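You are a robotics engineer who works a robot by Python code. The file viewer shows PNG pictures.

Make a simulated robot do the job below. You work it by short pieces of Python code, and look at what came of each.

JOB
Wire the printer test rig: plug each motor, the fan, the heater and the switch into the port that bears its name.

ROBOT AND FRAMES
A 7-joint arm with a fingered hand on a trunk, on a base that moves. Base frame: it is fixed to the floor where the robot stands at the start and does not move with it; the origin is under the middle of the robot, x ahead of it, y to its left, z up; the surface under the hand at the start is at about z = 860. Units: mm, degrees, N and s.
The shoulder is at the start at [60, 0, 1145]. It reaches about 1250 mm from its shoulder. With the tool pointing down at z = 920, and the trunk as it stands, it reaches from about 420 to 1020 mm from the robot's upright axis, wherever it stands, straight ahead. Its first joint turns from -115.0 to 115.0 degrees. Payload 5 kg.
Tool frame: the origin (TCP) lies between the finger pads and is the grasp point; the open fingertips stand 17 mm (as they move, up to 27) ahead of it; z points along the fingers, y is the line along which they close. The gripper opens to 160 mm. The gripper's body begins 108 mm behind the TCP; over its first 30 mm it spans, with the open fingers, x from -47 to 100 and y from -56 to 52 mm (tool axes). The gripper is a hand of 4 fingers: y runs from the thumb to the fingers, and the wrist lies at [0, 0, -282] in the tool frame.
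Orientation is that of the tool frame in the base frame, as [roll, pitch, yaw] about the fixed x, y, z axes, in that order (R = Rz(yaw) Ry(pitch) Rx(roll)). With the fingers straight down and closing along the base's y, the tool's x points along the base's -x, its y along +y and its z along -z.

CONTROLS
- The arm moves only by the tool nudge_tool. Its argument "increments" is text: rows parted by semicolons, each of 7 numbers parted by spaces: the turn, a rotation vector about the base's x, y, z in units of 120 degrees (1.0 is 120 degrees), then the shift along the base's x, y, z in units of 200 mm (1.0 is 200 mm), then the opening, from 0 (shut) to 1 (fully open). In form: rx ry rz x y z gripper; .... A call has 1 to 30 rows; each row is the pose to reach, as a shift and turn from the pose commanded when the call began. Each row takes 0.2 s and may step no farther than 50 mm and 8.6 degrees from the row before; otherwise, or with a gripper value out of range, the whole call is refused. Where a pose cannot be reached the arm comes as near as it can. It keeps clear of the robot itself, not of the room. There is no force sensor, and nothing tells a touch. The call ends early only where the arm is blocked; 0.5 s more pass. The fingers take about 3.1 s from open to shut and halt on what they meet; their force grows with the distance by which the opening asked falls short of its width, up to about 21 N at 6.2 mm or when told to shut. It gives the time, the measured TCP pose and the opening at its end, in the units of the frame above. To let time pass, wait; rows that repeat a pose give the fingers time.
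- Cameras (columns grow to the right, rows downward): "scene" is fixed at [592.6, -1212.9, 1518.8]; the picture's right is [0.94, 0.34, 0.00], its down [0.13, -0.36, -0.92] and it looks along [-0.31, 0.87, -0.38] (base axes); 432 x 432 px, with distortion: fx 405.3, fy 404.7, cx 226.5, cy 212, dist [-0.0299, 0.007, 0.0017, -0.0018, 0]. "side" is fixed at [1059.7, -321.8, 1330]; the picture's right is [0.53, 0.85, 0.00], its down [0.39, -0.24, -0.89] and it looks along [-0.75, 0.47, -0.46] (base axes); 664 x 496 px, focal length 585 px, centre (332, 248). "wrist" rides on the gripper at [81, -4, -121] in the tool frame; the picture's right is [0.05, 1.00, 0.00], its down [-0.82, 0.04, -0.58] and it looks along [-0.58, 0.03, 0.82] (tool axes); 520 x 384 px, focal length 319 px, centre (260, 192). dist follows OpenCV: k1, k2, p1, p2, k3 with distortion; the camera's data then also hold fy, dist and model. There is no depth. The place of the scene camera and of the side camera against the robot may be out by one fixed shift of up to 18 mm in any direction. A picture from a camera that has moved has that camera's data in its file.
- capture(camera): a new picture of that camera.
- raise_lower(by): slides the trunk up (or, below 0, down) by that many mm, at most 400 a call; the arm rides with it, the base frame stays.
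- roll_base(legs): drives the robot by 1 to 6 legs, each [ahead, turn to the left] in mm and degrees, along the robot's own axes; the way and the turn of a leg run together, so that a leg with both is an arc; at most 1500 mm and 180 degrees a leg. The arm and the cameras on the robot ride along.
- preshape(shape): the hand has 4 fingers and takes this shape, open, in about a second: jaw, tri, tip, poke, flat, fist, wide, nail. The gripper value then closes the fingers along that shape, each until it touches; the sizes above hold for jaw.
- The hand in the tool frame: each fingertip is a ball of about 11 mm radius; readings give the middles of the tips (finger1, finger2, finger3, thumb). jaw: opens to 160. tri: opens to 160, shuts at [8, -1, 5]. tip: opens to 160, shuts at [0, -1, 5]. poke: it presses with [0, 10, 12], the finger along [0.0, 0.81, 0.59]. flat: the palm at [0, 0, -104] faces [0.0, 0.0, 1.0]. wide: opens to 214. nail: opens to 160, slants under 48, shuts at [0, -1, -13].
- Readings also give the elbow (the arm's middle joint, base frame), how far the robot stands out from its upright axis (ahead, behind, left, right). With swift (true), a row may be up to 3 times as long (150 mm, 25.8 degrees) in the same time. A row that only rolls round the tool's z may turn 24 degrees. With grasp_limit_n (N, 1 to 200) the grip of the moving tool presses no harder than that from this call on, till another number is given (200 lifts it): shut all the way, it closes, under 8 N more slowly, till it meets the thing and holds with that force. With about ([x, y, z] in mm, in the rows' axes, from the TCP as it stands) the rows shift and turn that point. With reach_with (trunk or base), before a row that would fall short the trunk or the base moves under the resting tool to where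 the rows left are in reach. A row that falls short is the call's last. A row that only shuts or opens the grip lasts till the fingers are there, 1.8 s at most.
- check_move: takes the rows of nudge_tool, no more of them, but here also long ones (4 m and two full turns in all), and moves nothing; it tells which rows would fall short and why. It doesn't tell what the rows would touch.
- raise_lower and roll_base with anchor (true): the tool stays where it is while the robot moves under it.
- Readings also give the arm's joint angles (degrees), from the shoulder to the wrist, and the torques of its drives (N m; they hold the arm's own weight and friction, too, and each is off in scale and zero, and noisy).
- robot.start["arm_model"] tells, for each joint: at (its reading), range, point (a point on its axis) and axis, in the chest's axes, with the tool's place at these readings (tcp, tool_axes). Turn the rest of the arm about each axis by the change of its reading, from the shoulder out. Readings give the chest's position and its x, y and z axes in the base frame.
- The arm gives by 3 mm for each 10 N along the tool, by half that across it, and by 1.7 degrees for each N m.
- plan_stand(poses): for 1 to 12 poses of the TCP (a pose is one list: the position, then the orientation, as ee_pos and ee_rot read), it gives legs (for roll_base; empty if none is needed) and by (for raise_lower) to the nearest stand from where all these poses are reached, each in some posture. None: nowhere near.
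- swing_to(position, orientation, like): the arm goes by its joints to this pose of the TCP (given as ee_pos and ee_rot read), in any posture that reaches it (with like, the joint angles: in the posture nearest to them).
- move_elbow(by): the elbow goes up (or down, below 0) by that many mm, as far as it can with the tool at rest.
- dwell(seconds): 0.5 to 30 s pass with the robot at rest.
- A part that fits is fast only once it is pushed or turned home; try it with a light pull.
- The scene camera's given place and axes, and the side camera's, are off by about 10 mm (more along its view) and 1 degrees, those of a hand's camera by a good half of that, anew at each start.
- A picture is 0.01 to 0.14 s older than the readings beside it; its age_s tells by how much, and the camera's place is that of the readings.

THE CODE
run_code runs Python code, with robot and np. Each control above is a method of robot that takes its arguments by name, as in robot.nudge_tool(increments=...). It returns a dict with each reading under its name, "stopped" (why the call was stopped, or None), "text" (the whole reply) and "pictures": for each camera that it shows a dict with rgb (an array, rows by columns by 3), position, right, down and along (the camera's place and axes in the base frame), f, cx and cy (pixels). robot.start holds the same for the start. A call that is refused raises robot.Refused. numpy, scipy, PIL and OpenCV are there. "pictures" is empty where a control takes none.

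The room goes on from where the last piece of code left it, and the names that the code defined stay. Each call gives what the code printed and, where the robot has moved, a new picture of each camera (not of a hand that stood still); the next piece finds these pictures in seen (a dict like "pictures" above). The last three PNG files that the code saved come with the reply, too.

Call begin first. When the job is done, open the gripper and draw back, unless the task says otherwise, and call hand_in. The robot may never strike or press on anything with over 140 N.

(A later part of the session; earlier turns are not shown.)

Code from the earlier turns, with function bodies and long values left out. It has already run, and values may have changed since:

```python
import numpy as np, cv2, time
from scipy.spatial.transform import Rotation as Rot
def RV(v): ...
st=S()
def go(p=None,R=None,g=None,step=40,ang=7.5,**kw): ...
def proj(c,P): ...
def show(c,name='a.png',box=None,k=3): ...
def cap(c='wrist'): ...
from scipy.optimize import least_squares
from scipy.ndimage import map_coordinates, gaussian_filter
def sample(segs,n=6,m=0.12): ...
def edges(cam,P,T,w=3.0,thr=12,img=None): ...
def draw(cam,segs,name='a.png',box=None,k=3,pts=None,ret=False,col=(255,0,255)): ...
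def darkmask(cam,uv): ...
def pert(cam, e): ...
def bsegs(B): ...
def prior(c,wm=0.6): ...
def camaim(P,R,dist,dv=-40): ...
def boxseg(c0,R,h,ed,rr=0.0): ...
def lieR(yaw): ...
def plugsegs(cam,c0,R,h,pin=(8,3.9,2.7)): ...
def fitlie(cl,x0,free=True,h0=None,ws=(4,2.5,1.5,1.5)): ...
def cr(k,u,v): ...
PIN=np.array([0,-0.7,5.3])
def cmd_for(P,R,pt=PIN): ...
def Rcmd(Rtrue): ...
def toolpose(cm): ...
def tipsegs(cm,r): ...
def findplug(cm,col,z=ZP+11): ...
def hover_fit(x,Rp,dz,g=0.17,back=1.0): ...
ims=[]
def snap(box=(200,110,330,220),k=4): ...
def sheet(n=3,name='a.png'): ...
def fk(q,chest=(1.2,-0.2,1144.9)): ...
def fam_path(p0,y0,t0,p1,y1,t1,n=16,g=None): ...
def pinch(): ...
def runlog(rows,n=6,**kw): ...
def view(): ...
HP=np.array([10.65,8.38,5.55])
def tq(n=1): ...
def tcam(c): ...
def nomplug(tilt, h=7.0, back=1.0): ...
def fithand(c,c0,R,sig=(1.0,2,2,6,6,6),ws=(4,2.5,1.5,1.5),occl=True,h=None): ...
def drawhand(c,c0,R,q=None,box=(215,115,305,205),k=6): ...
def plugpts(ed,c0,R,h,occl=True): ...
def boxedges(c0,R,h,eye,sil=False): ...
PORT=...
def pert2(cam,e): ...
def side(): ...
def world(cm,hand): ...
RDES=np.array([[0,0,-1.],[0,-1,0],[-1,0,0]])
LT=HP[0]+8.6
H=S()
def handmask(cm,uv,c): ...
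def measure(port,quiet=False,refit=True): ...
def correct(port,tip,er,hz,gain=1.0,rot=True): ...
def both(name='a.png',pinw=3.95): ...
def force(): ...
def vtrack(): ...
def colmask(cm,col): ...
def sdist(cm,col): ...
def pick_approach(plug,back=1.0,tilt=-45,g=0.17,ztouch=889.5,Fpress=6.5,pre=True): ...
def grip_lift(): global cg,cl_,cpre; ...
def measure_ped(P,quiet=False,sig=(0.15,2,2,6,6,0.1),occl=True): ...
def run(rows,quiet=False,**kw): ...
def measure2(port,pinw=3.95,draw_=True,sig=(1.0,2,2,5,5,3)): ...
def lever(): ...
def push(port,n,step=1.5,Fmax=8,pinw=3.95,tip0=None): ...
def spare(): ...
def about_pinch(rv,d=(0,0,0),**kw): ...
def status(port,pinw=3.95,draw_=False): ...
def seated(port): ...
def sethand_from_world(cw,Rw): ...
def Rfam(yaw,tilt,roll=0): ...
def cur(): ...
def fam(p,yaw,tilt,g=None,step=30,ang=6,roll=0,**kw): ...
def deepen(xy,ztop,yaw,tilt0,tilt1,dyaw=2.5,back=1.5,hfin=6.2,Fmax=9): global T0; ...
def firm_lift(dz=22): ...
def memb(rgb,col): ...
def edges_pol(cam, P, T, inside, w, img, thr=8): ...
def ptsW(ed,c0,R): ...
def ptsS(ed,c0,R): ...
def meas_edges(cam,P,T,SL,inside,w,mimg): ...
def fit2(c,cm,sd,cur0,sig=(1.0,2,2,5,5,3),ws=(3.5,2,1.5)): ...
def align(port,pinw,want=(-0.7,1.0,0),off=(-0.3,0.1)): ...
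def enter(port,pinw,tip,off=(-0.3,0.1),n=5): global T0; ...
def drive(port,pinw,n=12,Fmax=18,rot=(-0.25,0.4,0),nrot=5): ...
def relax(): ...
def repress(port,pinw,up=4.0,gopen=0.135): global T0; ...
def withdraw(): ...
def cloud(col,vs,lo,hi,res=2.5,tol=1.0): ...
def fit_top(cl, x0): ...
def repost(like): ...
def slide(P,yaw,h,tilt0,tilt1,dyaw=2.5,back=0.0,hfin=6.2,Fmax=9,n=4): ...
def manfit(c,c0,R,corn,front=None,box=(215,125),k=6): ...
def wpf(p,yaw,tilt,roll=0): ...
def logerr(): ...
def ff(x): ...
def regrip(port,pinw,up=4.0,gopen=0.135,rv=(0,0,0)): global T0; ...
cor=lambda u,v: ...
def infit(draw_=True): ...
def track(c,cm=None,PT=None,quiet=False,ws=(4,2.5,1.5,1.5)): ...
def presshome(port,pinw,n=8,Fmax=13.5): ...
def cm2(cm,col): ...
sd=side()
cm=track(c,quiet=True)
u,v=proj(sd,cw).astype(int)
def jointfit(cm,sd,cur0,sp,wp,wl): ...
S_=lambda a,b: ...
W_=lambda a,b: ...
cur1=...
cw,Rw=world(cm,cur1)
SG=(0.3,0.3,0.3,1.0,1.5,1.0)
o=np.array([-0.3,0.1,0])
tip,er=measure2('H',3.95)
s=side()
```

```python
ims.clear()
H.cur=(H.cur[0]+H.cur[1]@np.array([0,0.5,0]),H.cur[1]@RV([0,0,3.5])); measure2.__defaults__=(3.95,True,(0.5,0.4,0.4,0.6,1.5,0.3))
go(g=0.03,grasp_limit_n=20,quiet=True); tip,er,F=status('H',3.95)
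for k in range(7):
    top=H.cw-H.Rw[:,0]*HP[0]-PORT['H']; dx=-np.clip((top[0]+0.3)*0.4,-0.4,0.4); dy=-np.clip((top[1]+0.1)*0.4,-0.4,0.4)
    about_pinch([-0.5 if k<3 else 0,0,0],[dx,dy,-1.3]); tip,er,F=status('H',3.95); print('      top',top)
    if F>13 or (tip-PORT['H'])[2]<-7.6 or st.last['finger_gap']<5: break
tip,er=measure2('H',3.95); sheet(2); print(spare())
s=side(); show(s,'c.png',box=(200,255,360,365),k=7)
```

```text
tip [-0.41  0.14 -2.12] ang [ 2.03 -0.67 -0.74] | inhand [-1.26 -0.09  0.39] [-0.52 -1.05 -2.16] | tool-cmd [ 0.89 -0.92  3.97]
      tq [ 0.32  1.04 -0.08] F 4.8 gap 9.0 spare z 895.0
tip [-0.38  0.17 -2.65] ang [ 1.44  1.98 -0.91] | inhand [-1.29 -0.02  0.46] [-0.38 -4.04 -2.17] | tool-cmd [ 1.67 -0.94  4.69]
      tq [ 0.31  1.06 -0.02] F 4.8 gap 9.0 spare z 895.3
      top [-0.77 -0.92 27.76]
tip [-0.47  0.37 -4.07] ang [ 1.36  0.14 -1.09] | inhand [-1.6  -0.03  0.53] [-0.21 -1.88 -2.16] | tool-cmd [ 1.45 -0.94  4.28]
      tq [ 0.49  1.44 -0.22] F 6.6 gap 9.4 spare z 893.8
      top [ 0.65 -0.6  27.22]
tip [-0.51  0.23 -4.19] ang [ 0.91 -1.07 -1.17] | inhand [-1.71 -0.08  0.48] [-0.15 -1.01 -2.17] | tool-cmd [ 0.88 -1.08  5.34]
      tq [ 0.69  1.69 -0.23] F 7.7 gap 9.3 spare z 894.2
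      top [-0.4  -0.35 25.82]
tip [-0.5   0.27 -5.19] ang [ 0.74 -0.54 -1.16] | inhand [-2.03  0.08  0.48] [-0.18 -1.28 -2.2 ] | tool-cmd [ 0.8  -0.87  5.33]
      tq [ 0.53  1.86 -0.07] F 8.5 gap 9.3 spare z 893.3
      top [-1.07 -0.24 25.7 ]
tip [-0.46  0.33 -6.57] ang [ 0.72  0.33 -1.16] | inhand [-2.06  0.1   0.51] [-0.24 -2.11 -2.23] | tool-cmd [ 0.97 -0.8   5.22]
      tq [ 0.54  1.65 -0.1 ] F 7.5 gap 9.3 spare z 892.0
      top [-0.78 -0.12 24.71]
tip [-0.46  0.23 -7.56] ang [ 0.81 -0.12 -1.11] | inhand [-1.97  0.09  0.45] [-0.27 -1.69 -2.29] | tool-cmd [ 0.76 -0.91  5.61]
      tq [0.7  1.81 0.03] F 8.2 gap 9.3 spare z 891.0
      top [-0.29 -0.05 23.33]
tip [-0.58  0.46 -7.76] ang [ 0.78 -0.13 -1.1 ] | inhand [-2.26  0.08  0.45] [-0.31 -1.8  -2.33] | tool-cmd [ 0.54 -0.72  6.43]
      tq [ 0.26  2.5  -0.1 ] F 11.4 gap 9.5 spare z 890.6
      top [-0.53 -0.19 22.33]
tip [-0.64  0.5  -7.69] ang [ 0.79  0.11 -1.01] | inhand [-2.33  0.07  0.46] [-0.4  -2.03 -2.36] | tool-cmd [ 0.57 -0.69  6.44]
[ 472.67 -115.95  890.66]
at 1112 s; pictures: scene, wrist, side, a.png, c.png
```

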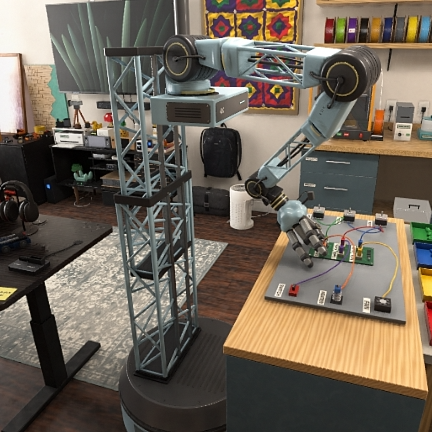

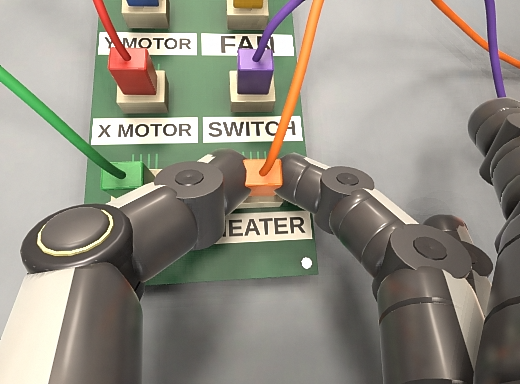

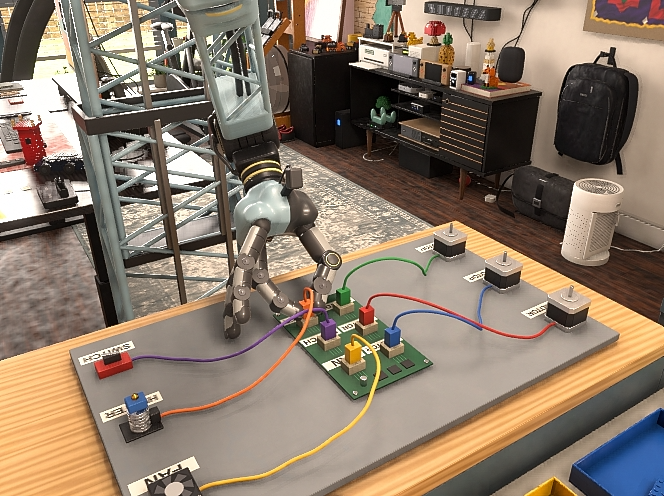

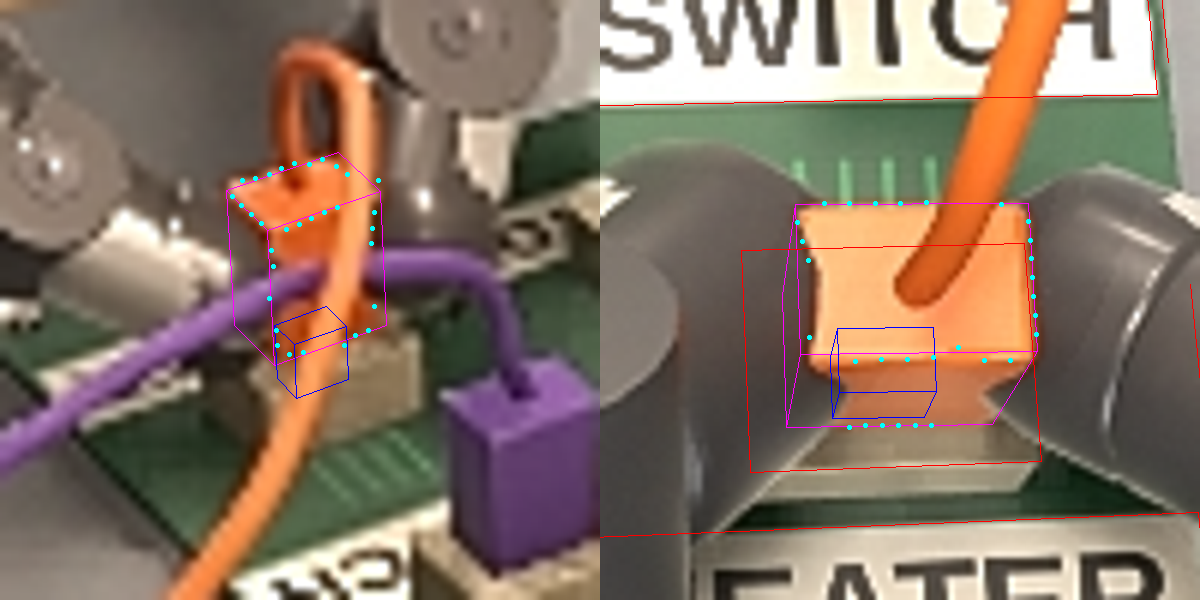

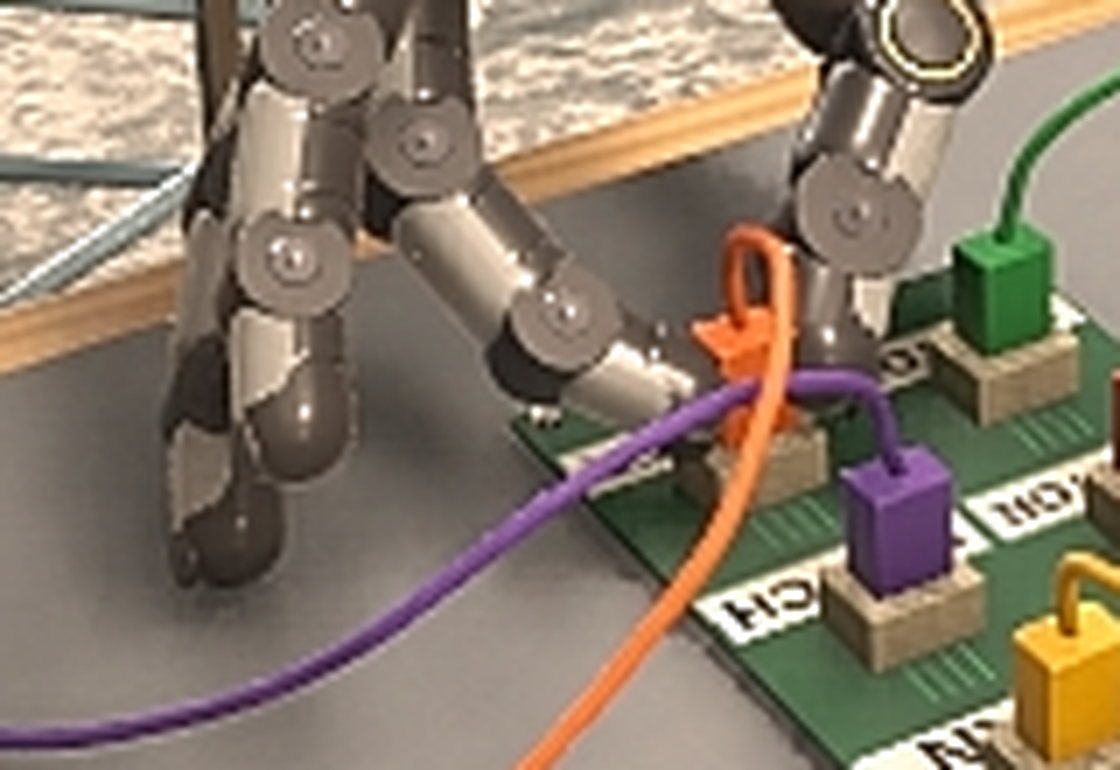

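```python
ims.clear()
about_pinch([0,0,0],[0,0,-1.2]); tip,er,F=status('H',3.95)
cw0=np.r_[PORT['H'][:2]+[-0.4,0],H.cw[2]]
relax(); go(g=0.135,quiet=True); robot.dwell(seconds=0.5)
measure2.__defaults__=(3.95,True,(0.8,0.8,0.8,2,2,1.0))
sethand_from_world(cw0,RDES); tip,er=measure2('H',3.95); sheet(2)
s=side(); show(s,'c.png',box=(200,255,360,365),k=7)
```

```text
tip [-0.56  0.45 -7.77] ang [ 0.88  0.32 -0.86] | inhand [-2.38 -0.05  0.46] [-0.52 -2.24 -2.37] | tool-cmd [ 0.73 -0.91  7.5 ]
      tq [ 0.91  2.49 -0.09] F 11.3 gap 9.5 spare z 890.4
tip [-0.5   0.16 -7.76] ang [-0.08  1.55 -2.01] | inhand [-0.51 -0.18  0.1 ] [ 0.61 -3.2  -1.42] | tool-cmd [ 0.8  -0.94  3.09]
at 1117 s; pictures: scene, wrist, side, a.png, c.png
```

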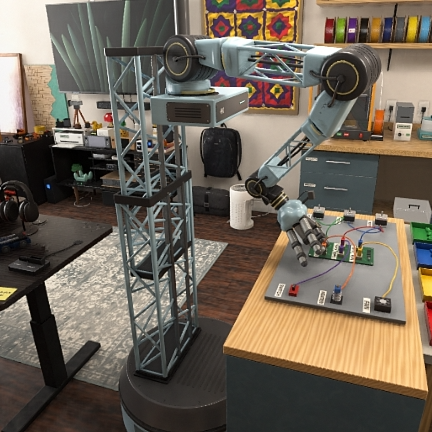

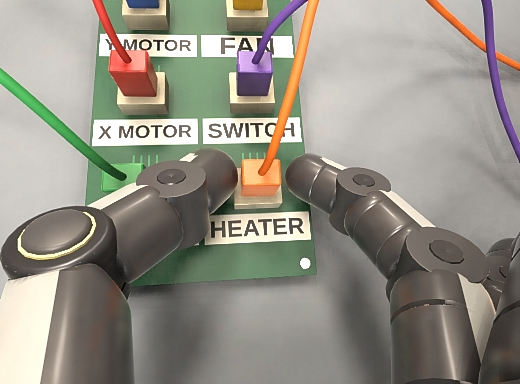

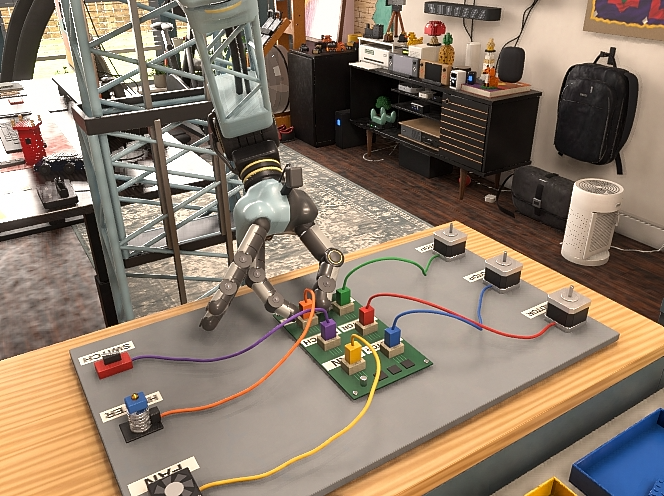

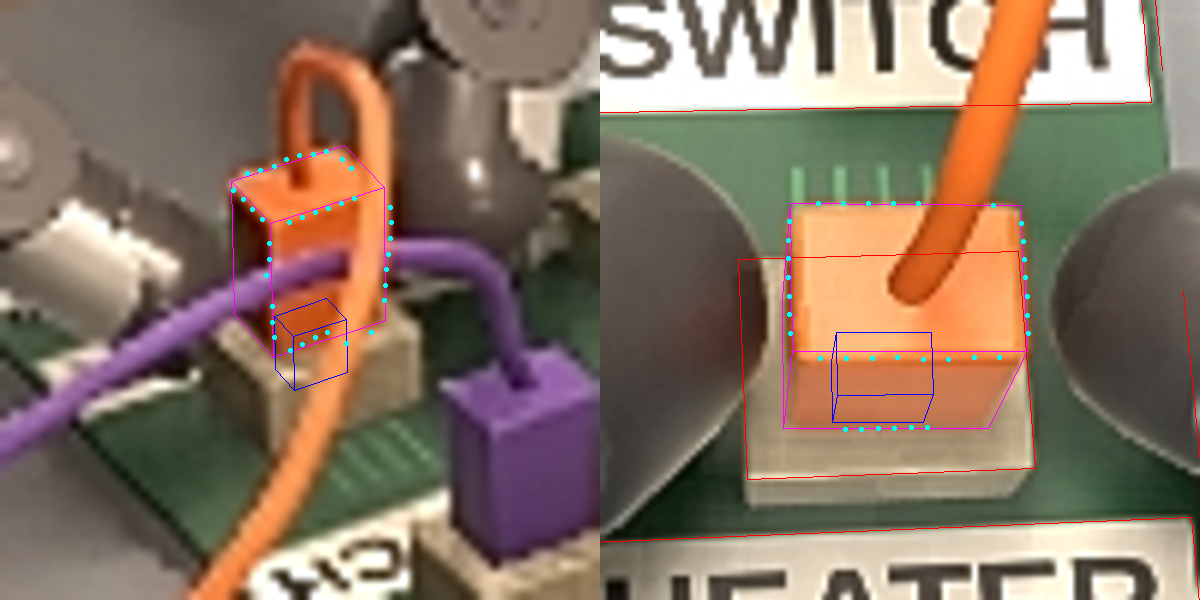

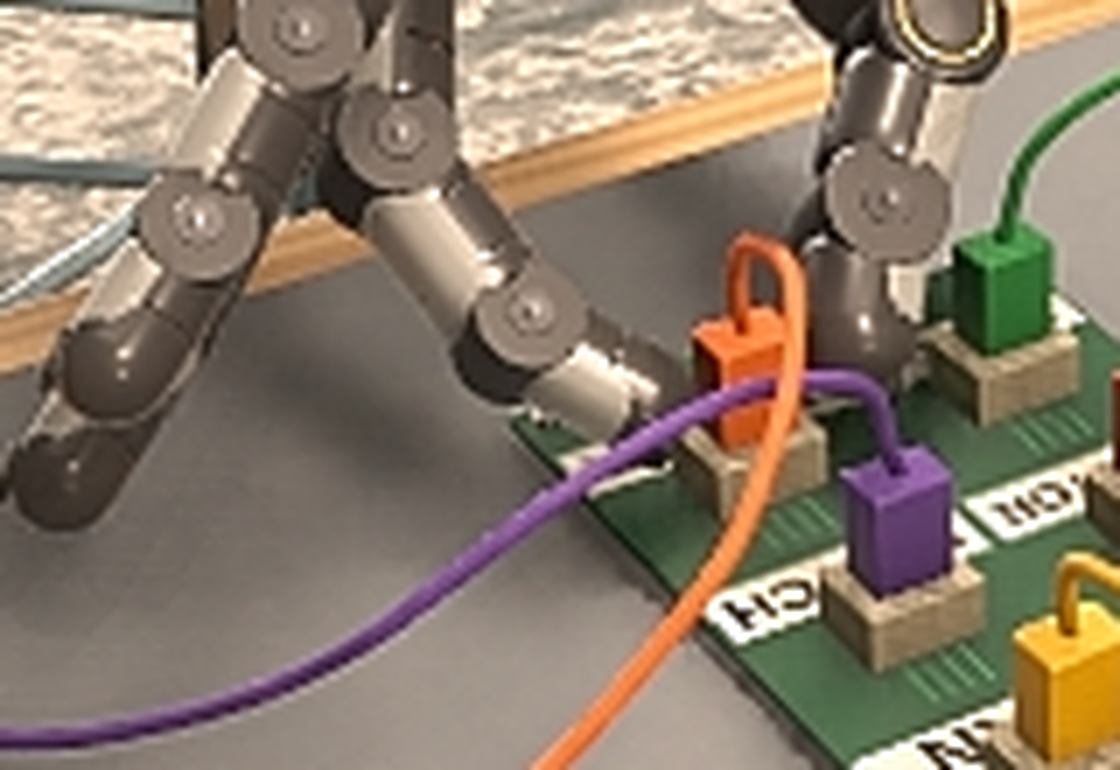

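```python
ims.clear(); measure2.__defaults__=(3.95,True,(0.6,0.5,0.5,1.0,1.5,0.5))
cw0=H.cw.copy(); p_,R_=toolpose(H.cm); pv=p_+R_@PIN
about_pinch([0,0,2.0],[*(cw0-pv)[:2]+[0,0.3],cw0[2]+3.8-pv[2]]); T0=tq(3)
sethand_from_world(cw0,RDES); measure2('H',3.95,draw_=False); p_,R_=toolpose(H.cm); print('pinch rel plug',p_+R_@PIN-H.cw)
go(g=0.03,grasp_limit_n=20,quiet=True); robot.dwell(seconds=0.5); sethand_from_world(cw0,RDES); status('H',3.95)
tip,er,F=presshome('H',3.95,n=6,Fmax=14)
relax(); go(g=0.135,quiet=True); robot.dwell(seconds=0.5)
sethand_from_world(cw0,RDES); tip,er=measure2('H',3.95,sig=(0.8,0.8,0.8,2,2,1.0)); sheet(2)
```

```text
tip [-0.4   0.12 -7.82] ang [ 0.06  1.17 -1.41] | inhand [ 2.24  0.07 -0.45] [ 1.85 -2.91 -1.51] | tool-cmd [ 1.25 -1.17  3.35]
pinch rel plug [0.48 0.14 4.14]
tip [-0.52 -0.08 -7.86] ang [-1.43  1.09 -1.18] | inhand [ 1.93 -0.27  0.04] [ 1.57 -2.79  0.  ] | tool-cmd [ 1.61 -1.22  3.04]
      tq [ 0.08 -0.12  0.09] F -0.5 gap 12.6 spare z 899.8
tip [-0.46 -0.12 -7.89] ang [-1.41  1.1  -1.18] | inhand [ 1.71 -0.13  0.08] [ 1.57 -2.82 -0.06] | tool-cmd [ 1.79 -0.93  4.18]
      tq [0.15 0.8  0.01] F 3.6 gap 12.6 spare z 893.6
tip [-0.69 -0.45 -7.84] ang [-1.    0.83 -1.01] | inhand [1.02 0.19 0.02] [ 1.44 -2.81 -0.39] | tool-cmd [ 1.5  -0.93  4.92]
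      tq [1.04 2.62 0.06] F 11.9 gap 12.6 spare z 892.7
tip [-0.44 -0.51 -7.91] ang [-0.96  0.06 -0.86] | inhand [ 0.91  0.3  -0.09] [ 1.28 -2.14 -0.46] | tool-cmd [ 1.32 -0.89  6.13]
      tq [ 1.38  3.7  -0.07] F 16.8 gap 12.6 spare z 892.5
tip [-0.47 -0.19 -7.68] ang [-0.43  0.45 -1.35] | inhand [ 2.09 -0.02 -0.47] [ 1.78 -2.06 -0.99] | tool-cmd [ 1.06 -1.05  2.64]
at 1130 s; pictures: scene, wrist, side, a.png
```

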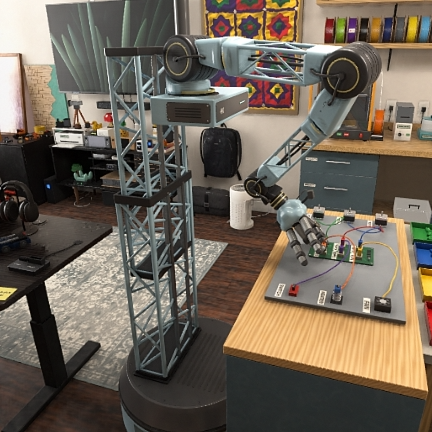

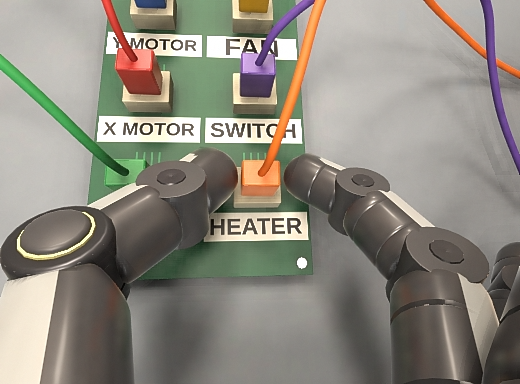

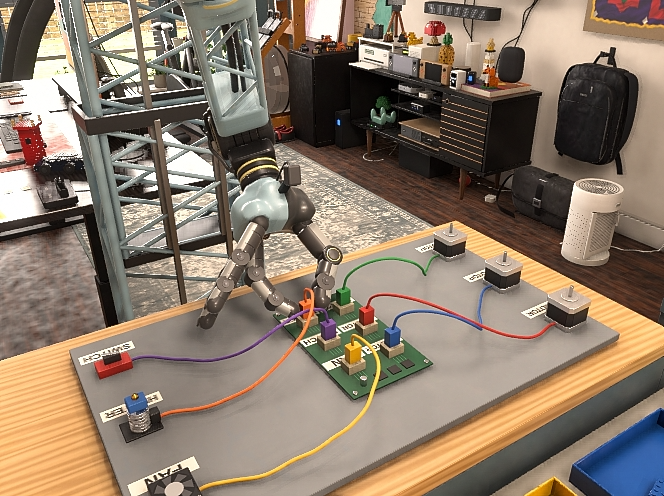

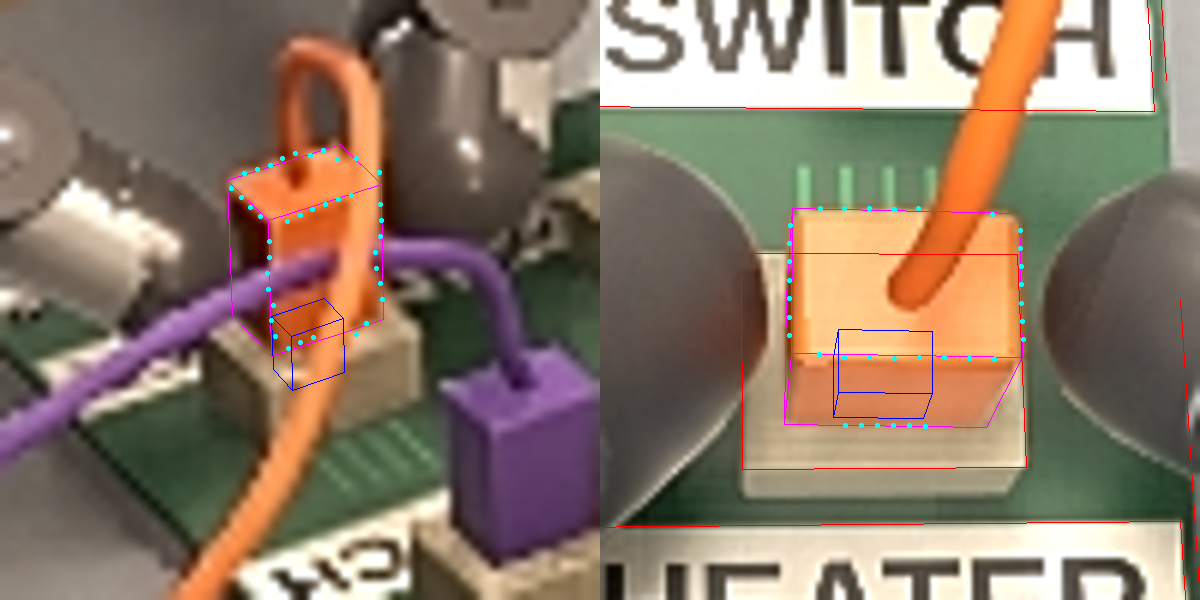

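```python
ims.clear()
go(st.p+np.array([-14,0,18]),step=6,quiet=True)
r=fam([475,-22,960],0,38,step=12,ang=3,quiet=True)
r=fam([490,0,990],0,24,g=0.6,step=12,ang=3,quiet=True); print(r['joint angles'])
r=fam([540,7,1005],0,28,g=0.9,step=12,ang=3,quiet=True); robot.dwell(seconds=1.5)
c=cap(); cm=track(c); sd=side()
WM=dict(F='yellow',Y='blue',X='red',S='purple',Z='green',H='orange')
def seatfit(port,cams):
    col=WM[port]; c0=PORT[port]+[-0.4,0,LT-7.9]; x=np.zeros(6); pose=lambda x:(c0+x[:3],RV(x[3:])@RDES)
    for w in (2,1.5,1.2):
        M=[]
        for cam in cams:
            cc,RR=pose(x); ed=boxedges(cc,RR,HP,cam['position']); P_,T_=sample(boxseg(cc,RR,HP,ed),8,.15); SL=np.repeat([e[3] for e in ed],8).astype(bool)
            q,n,ok=meas_edges(cam,P_,T_,SL,cc,w,memb(cam['rgb'],col)); M.append((cam,ed,q,n,ok))
        ff=lambda x: np.concatenate([((proj(cam,sample(boxseg(*pose(x),HP,ed),8,.15)[0])-q)*n).sum(1)[ok]/(0.25*w) for cam,ed,q,n,ok in M]+[x/np.array([.5,.5,3,2,2,2])])
        x=least_squares(ff,x,loss='cauchy').x
    return pose(x),x
segs=[]
for p in 'FYXSZH':
    (cc,RR),x=seatfit(p,[sd,cm]); print(p,WM[p],'pin depth est %.2f'%(7.9-x[2]),x.round(2)); segs+=plugsegs(sd,cc,RR,HP)[:9]
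show(sd,'a.png',box=(280,275,420,385),k=10); show(c,'b.png',k=2.5)
```

```text
[16.0, 61.1, 13.8, 143.6, 9.6, -48.5, 70.4]
track inliers 294
F yellow pin depth est 7.88 [ 0.76 -0.56  0.02 -0.27  2.02  0.3 ]
Y blue pin depth est 7.62 [0.4  0.18 0.28 3.23 1.45 2.56]
X red pin depth est 7.69 [ 0.47  0.7   0.21  3.06  4.01 -1.58]
S purple pin depth est 7.73 [ 0.34 -1.16  0.17 -3.02  2.82 -0.79]
Z green pin depth est 7.65 [ 0.38 -0.56  0.25 -1.56 -0.43  1.61]
H orange pin depth est 7.79 [ 0.23 -0.73  0.11 -2.27 -1.37 -0.2 ]
at 1137 s; pictures: scene, wrist, side, a.png, b.png
```

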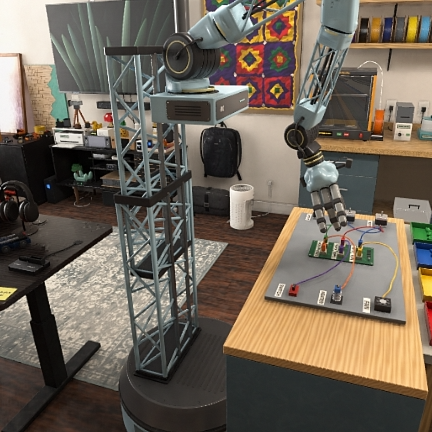

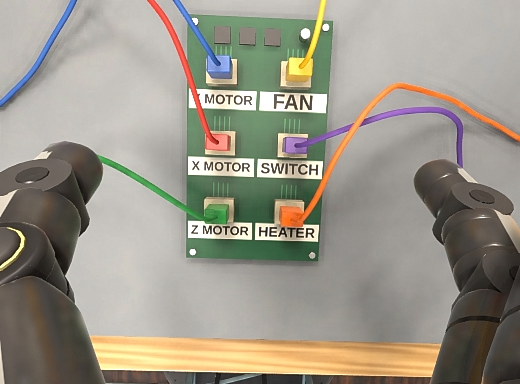

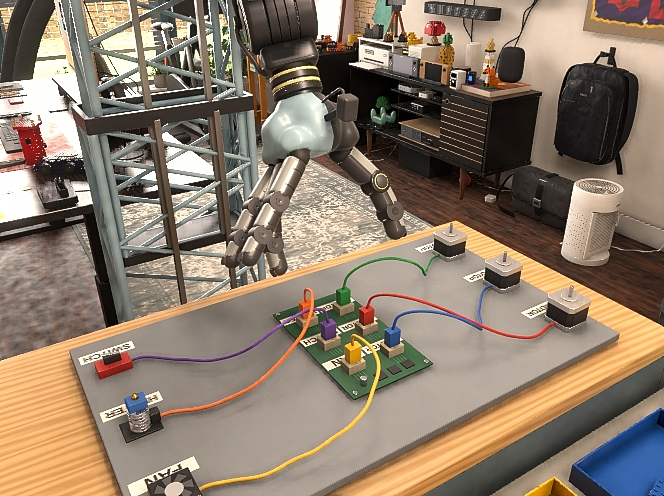

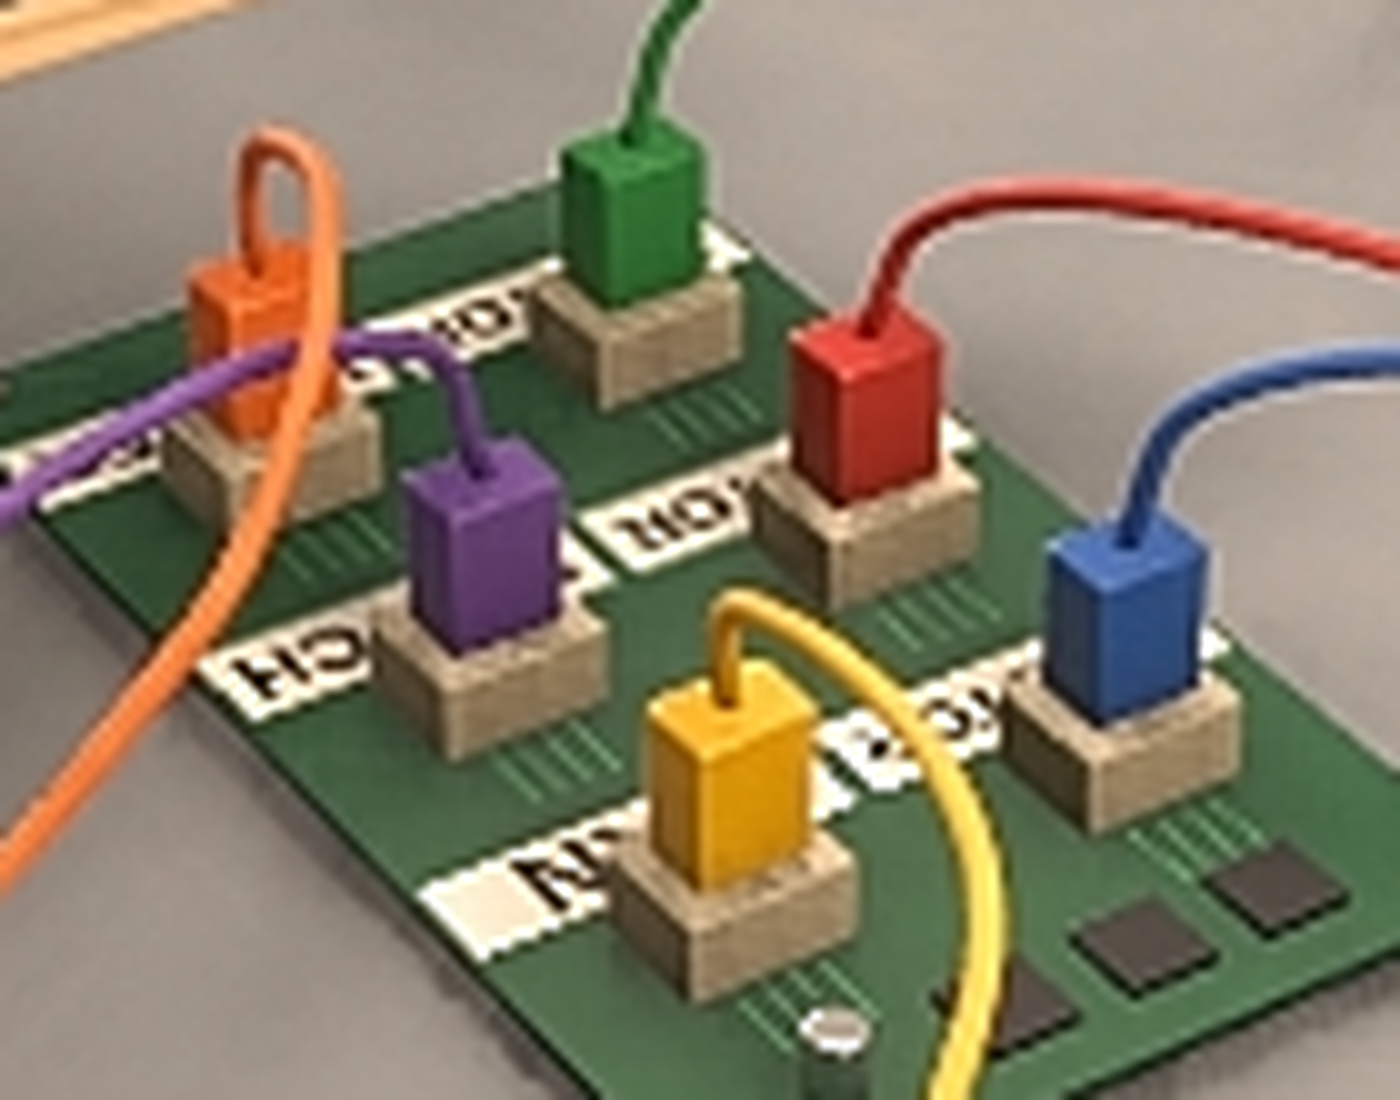

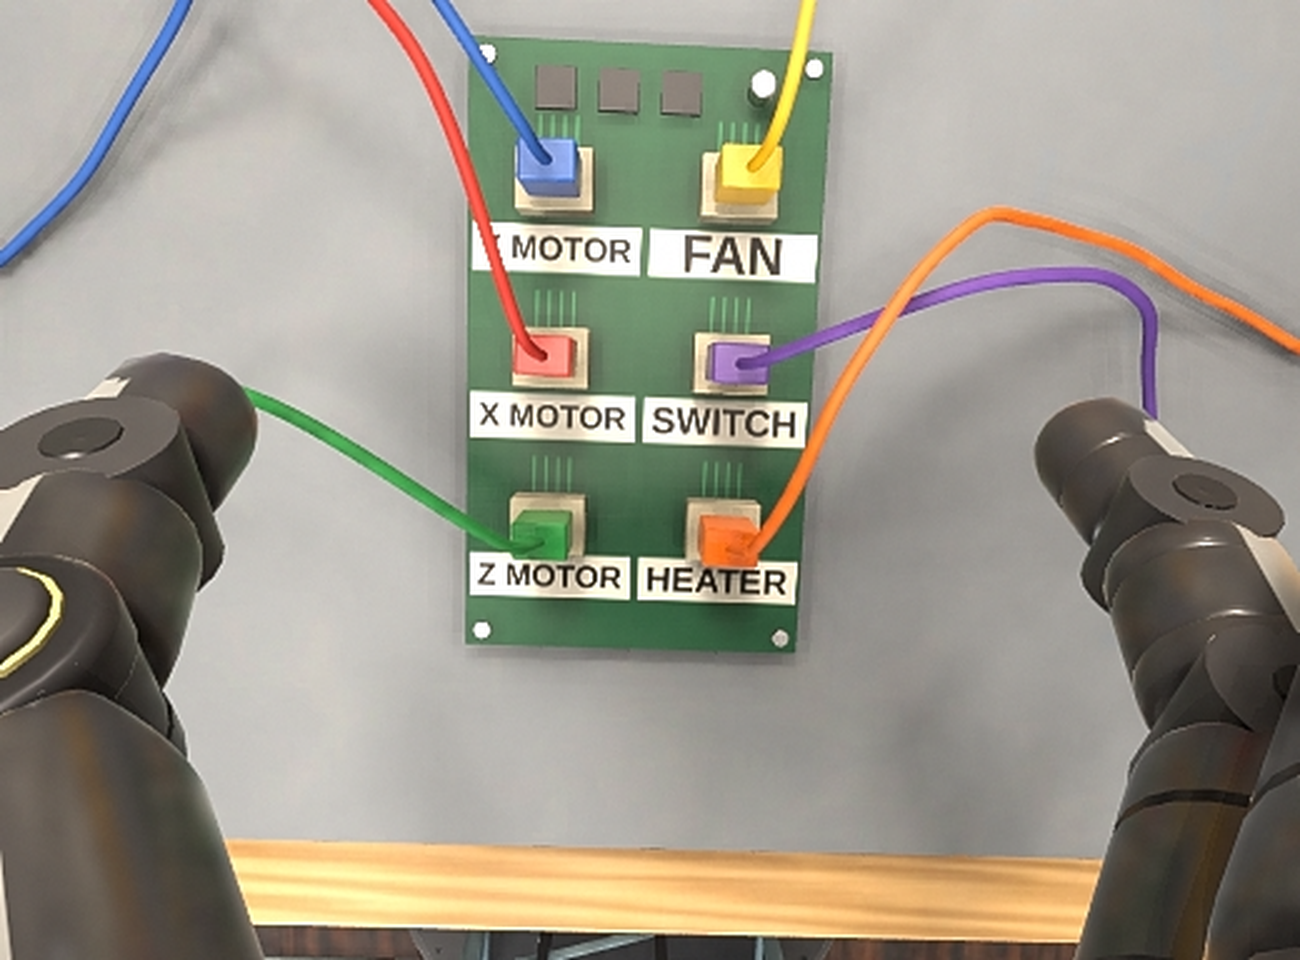

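```python
r=fam([560,7,1060],0,15,g=1.0,step=20,ang=4,quiet=True)
r=fam([570,7,1130],0,10,step=20,ang=4,quiet=True); print(r['joint angles'],r['finger_gap'])
robot.dwell(seconds=10)
c=cap(); cm=track(c); sd=side()
for p in 'FYXSZH':
    (cc,RR),x=seatfit(p,[sd,cm]); print(p,WM[p],'pin depth est %.2f'%(7.9-x[2]))
show(sd,'a.png',box=(50,200,640,496),k=2.6); show(c,'b.png',k=2.5)
```

```text
[-1.4, 35.3, -1.1, 133.1, 28.3, 1.5, 62.3] 160.1
track inliers 290
F yellow pin depth est 7.89
Y blue pin depth est 7.21
X red pin depth est 7.37
S purple pin depth est 8.50
Z green pin depth est 7.46
H orange pin depth est 8.34
at 1150 s; pictures: scene, wrist, side, a.png, b.png
```

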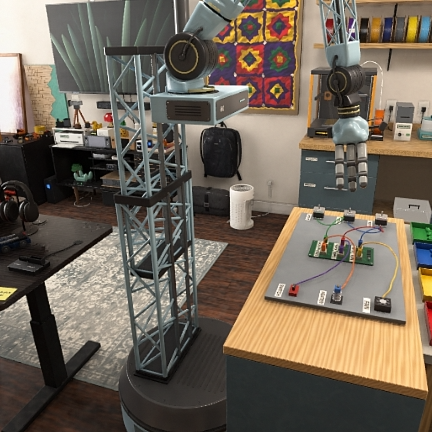

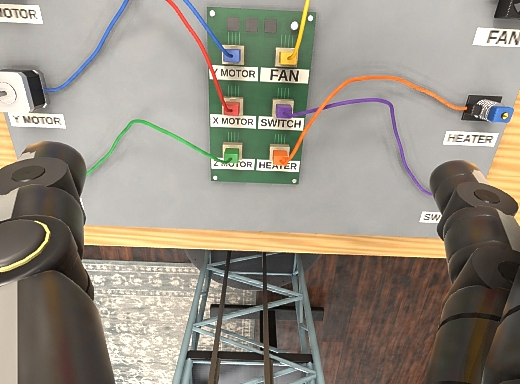

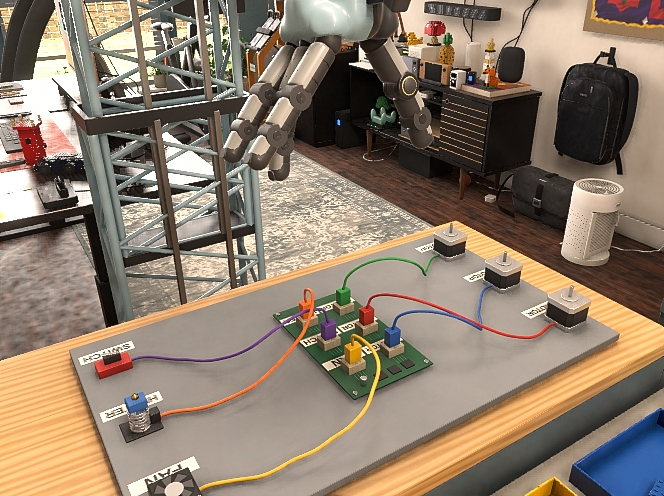

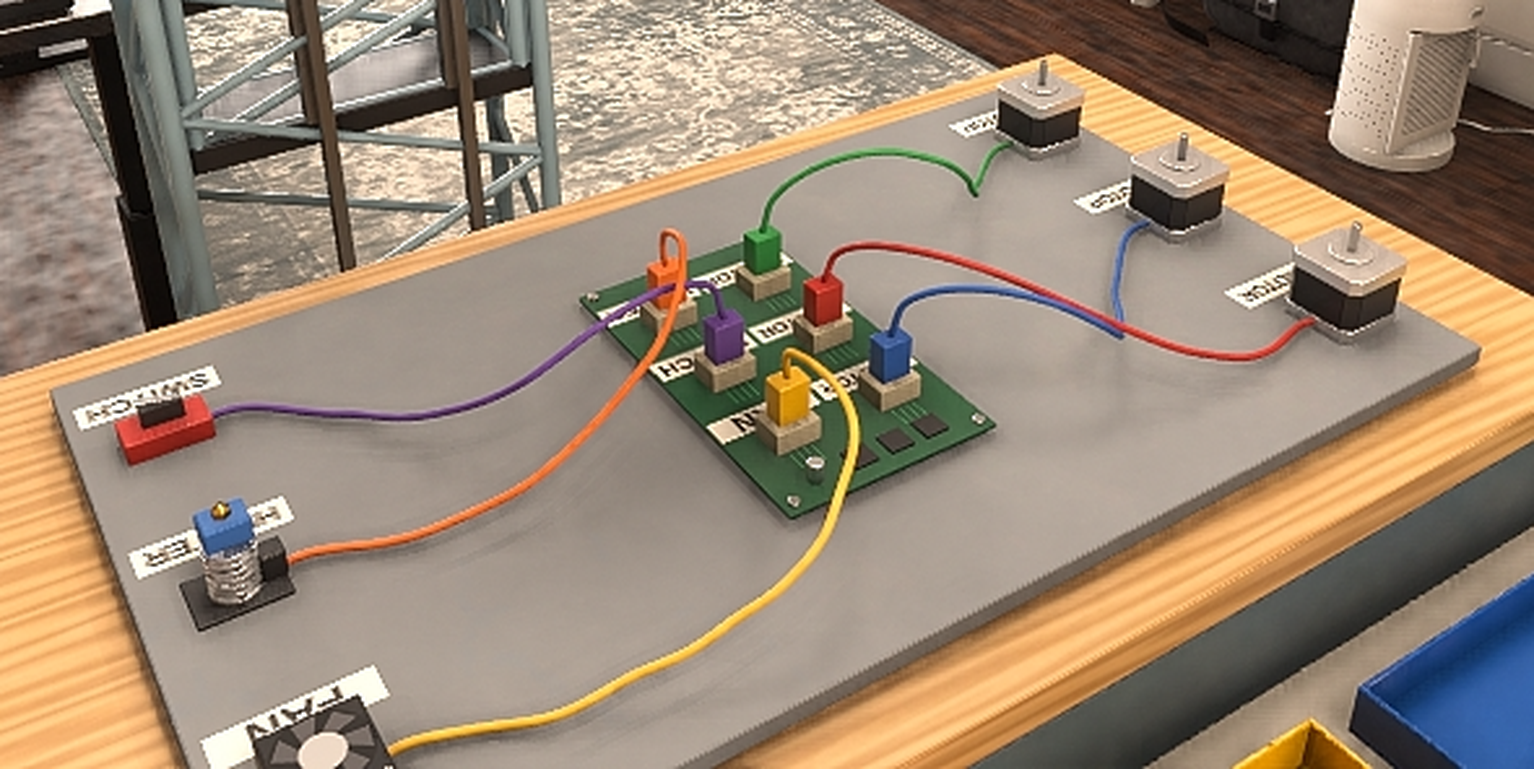

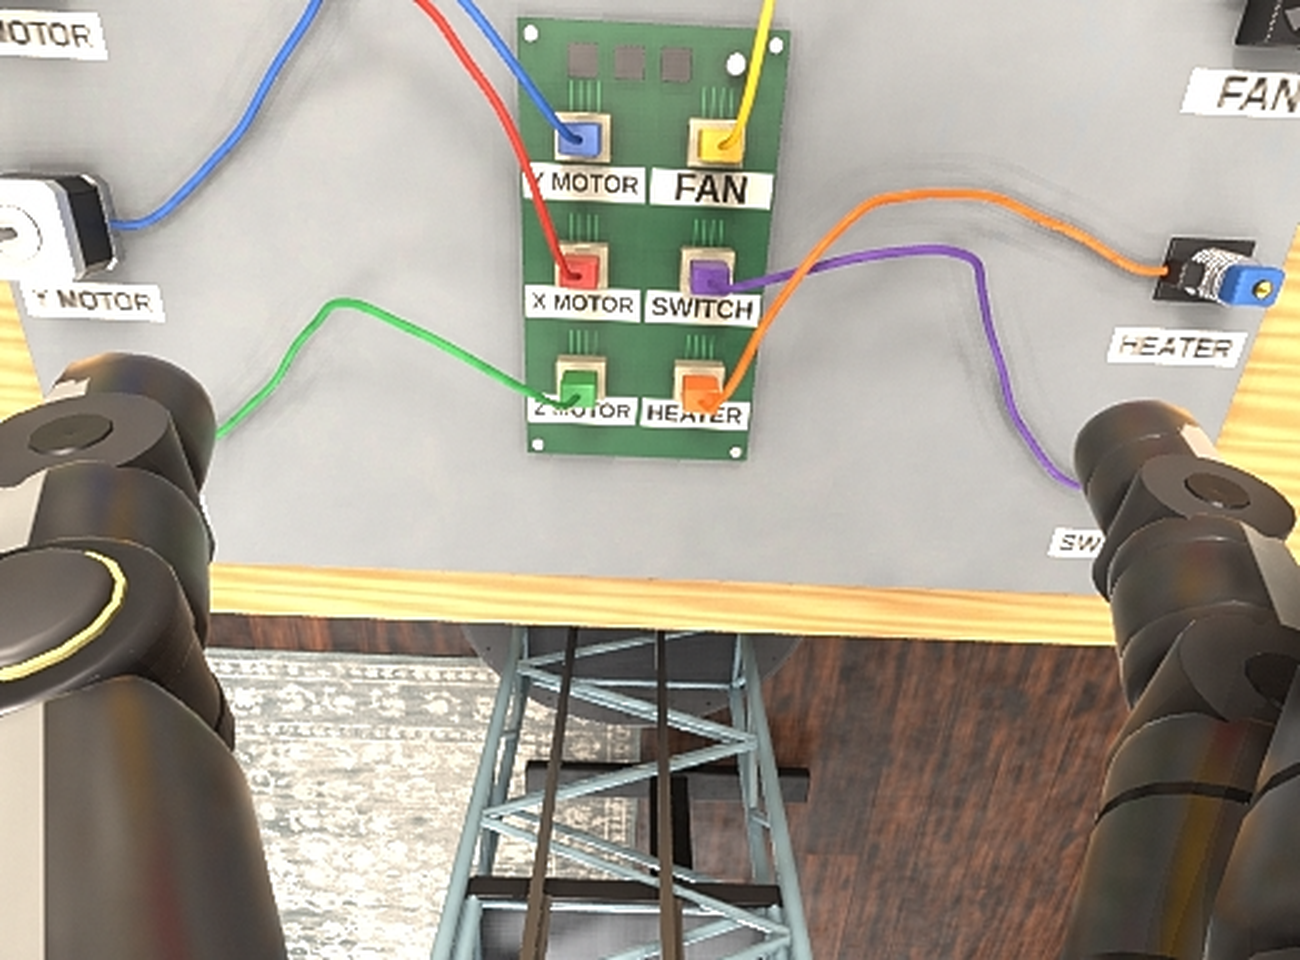

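```python
A=s['rgb'].astype(np.float32); Bn=sd['rgb'].astype(np.float32)
for p in 'FYXSZH':
    u,v=proj(sd,(PORT[p]+[0,0,11.4])[None])[0]; U,V=np.meshgrid(np.arange(u-7,u+7.1,1.0),np.arange(v-12,v+13.1,1.0))
    ma=memb(A,WM[p]); mb=memb(Bn,WM[p]); a0=map_coordinates(ma,[V-.5,U-.5],order=3)
    so=least_squares(lambda x:(x[2]*map_coordinates(mb,[V-.5+x[1],U-.5+x[0]],order=3)+x[3]-a0).ravel(),[0,0,1,0],loss='soft_l1',f_scale=5,diff_step=None)
    print(p,WM[p],'shift px (right, down)',so.x[:2].round(2))
ims.clear(); ims.append(draw(s,[],box=(285,280,415,380),k=6,ret=True)); ims.append(draw(sd,[],box=(285,280,415,380),k=6,ret=True)); sheet(2)
```

```text
F yellow shift px (right, down) [0.01 0.04]
Y blue shift px (right, down) [-0.01  0.07]
X red shift px (right, down) [-0.01  0.07]
S purple shift px (right, down) [-0.    0.47]
Z green shift px (right, down) [-0.17 -0.01]
H orange shift px (right, down) [-0.4   0.12]
at 1150 s; pictures: a.png
```

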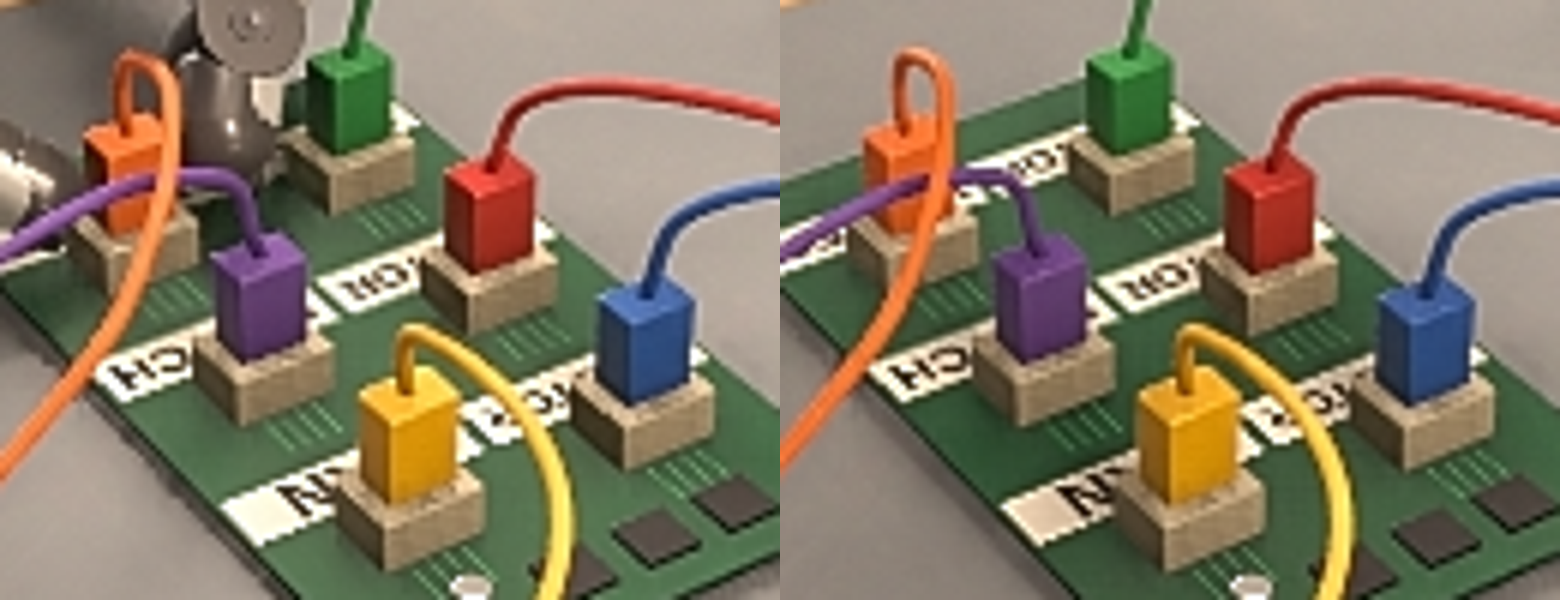

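Request:
hand_in()

```text
Handed in.
```

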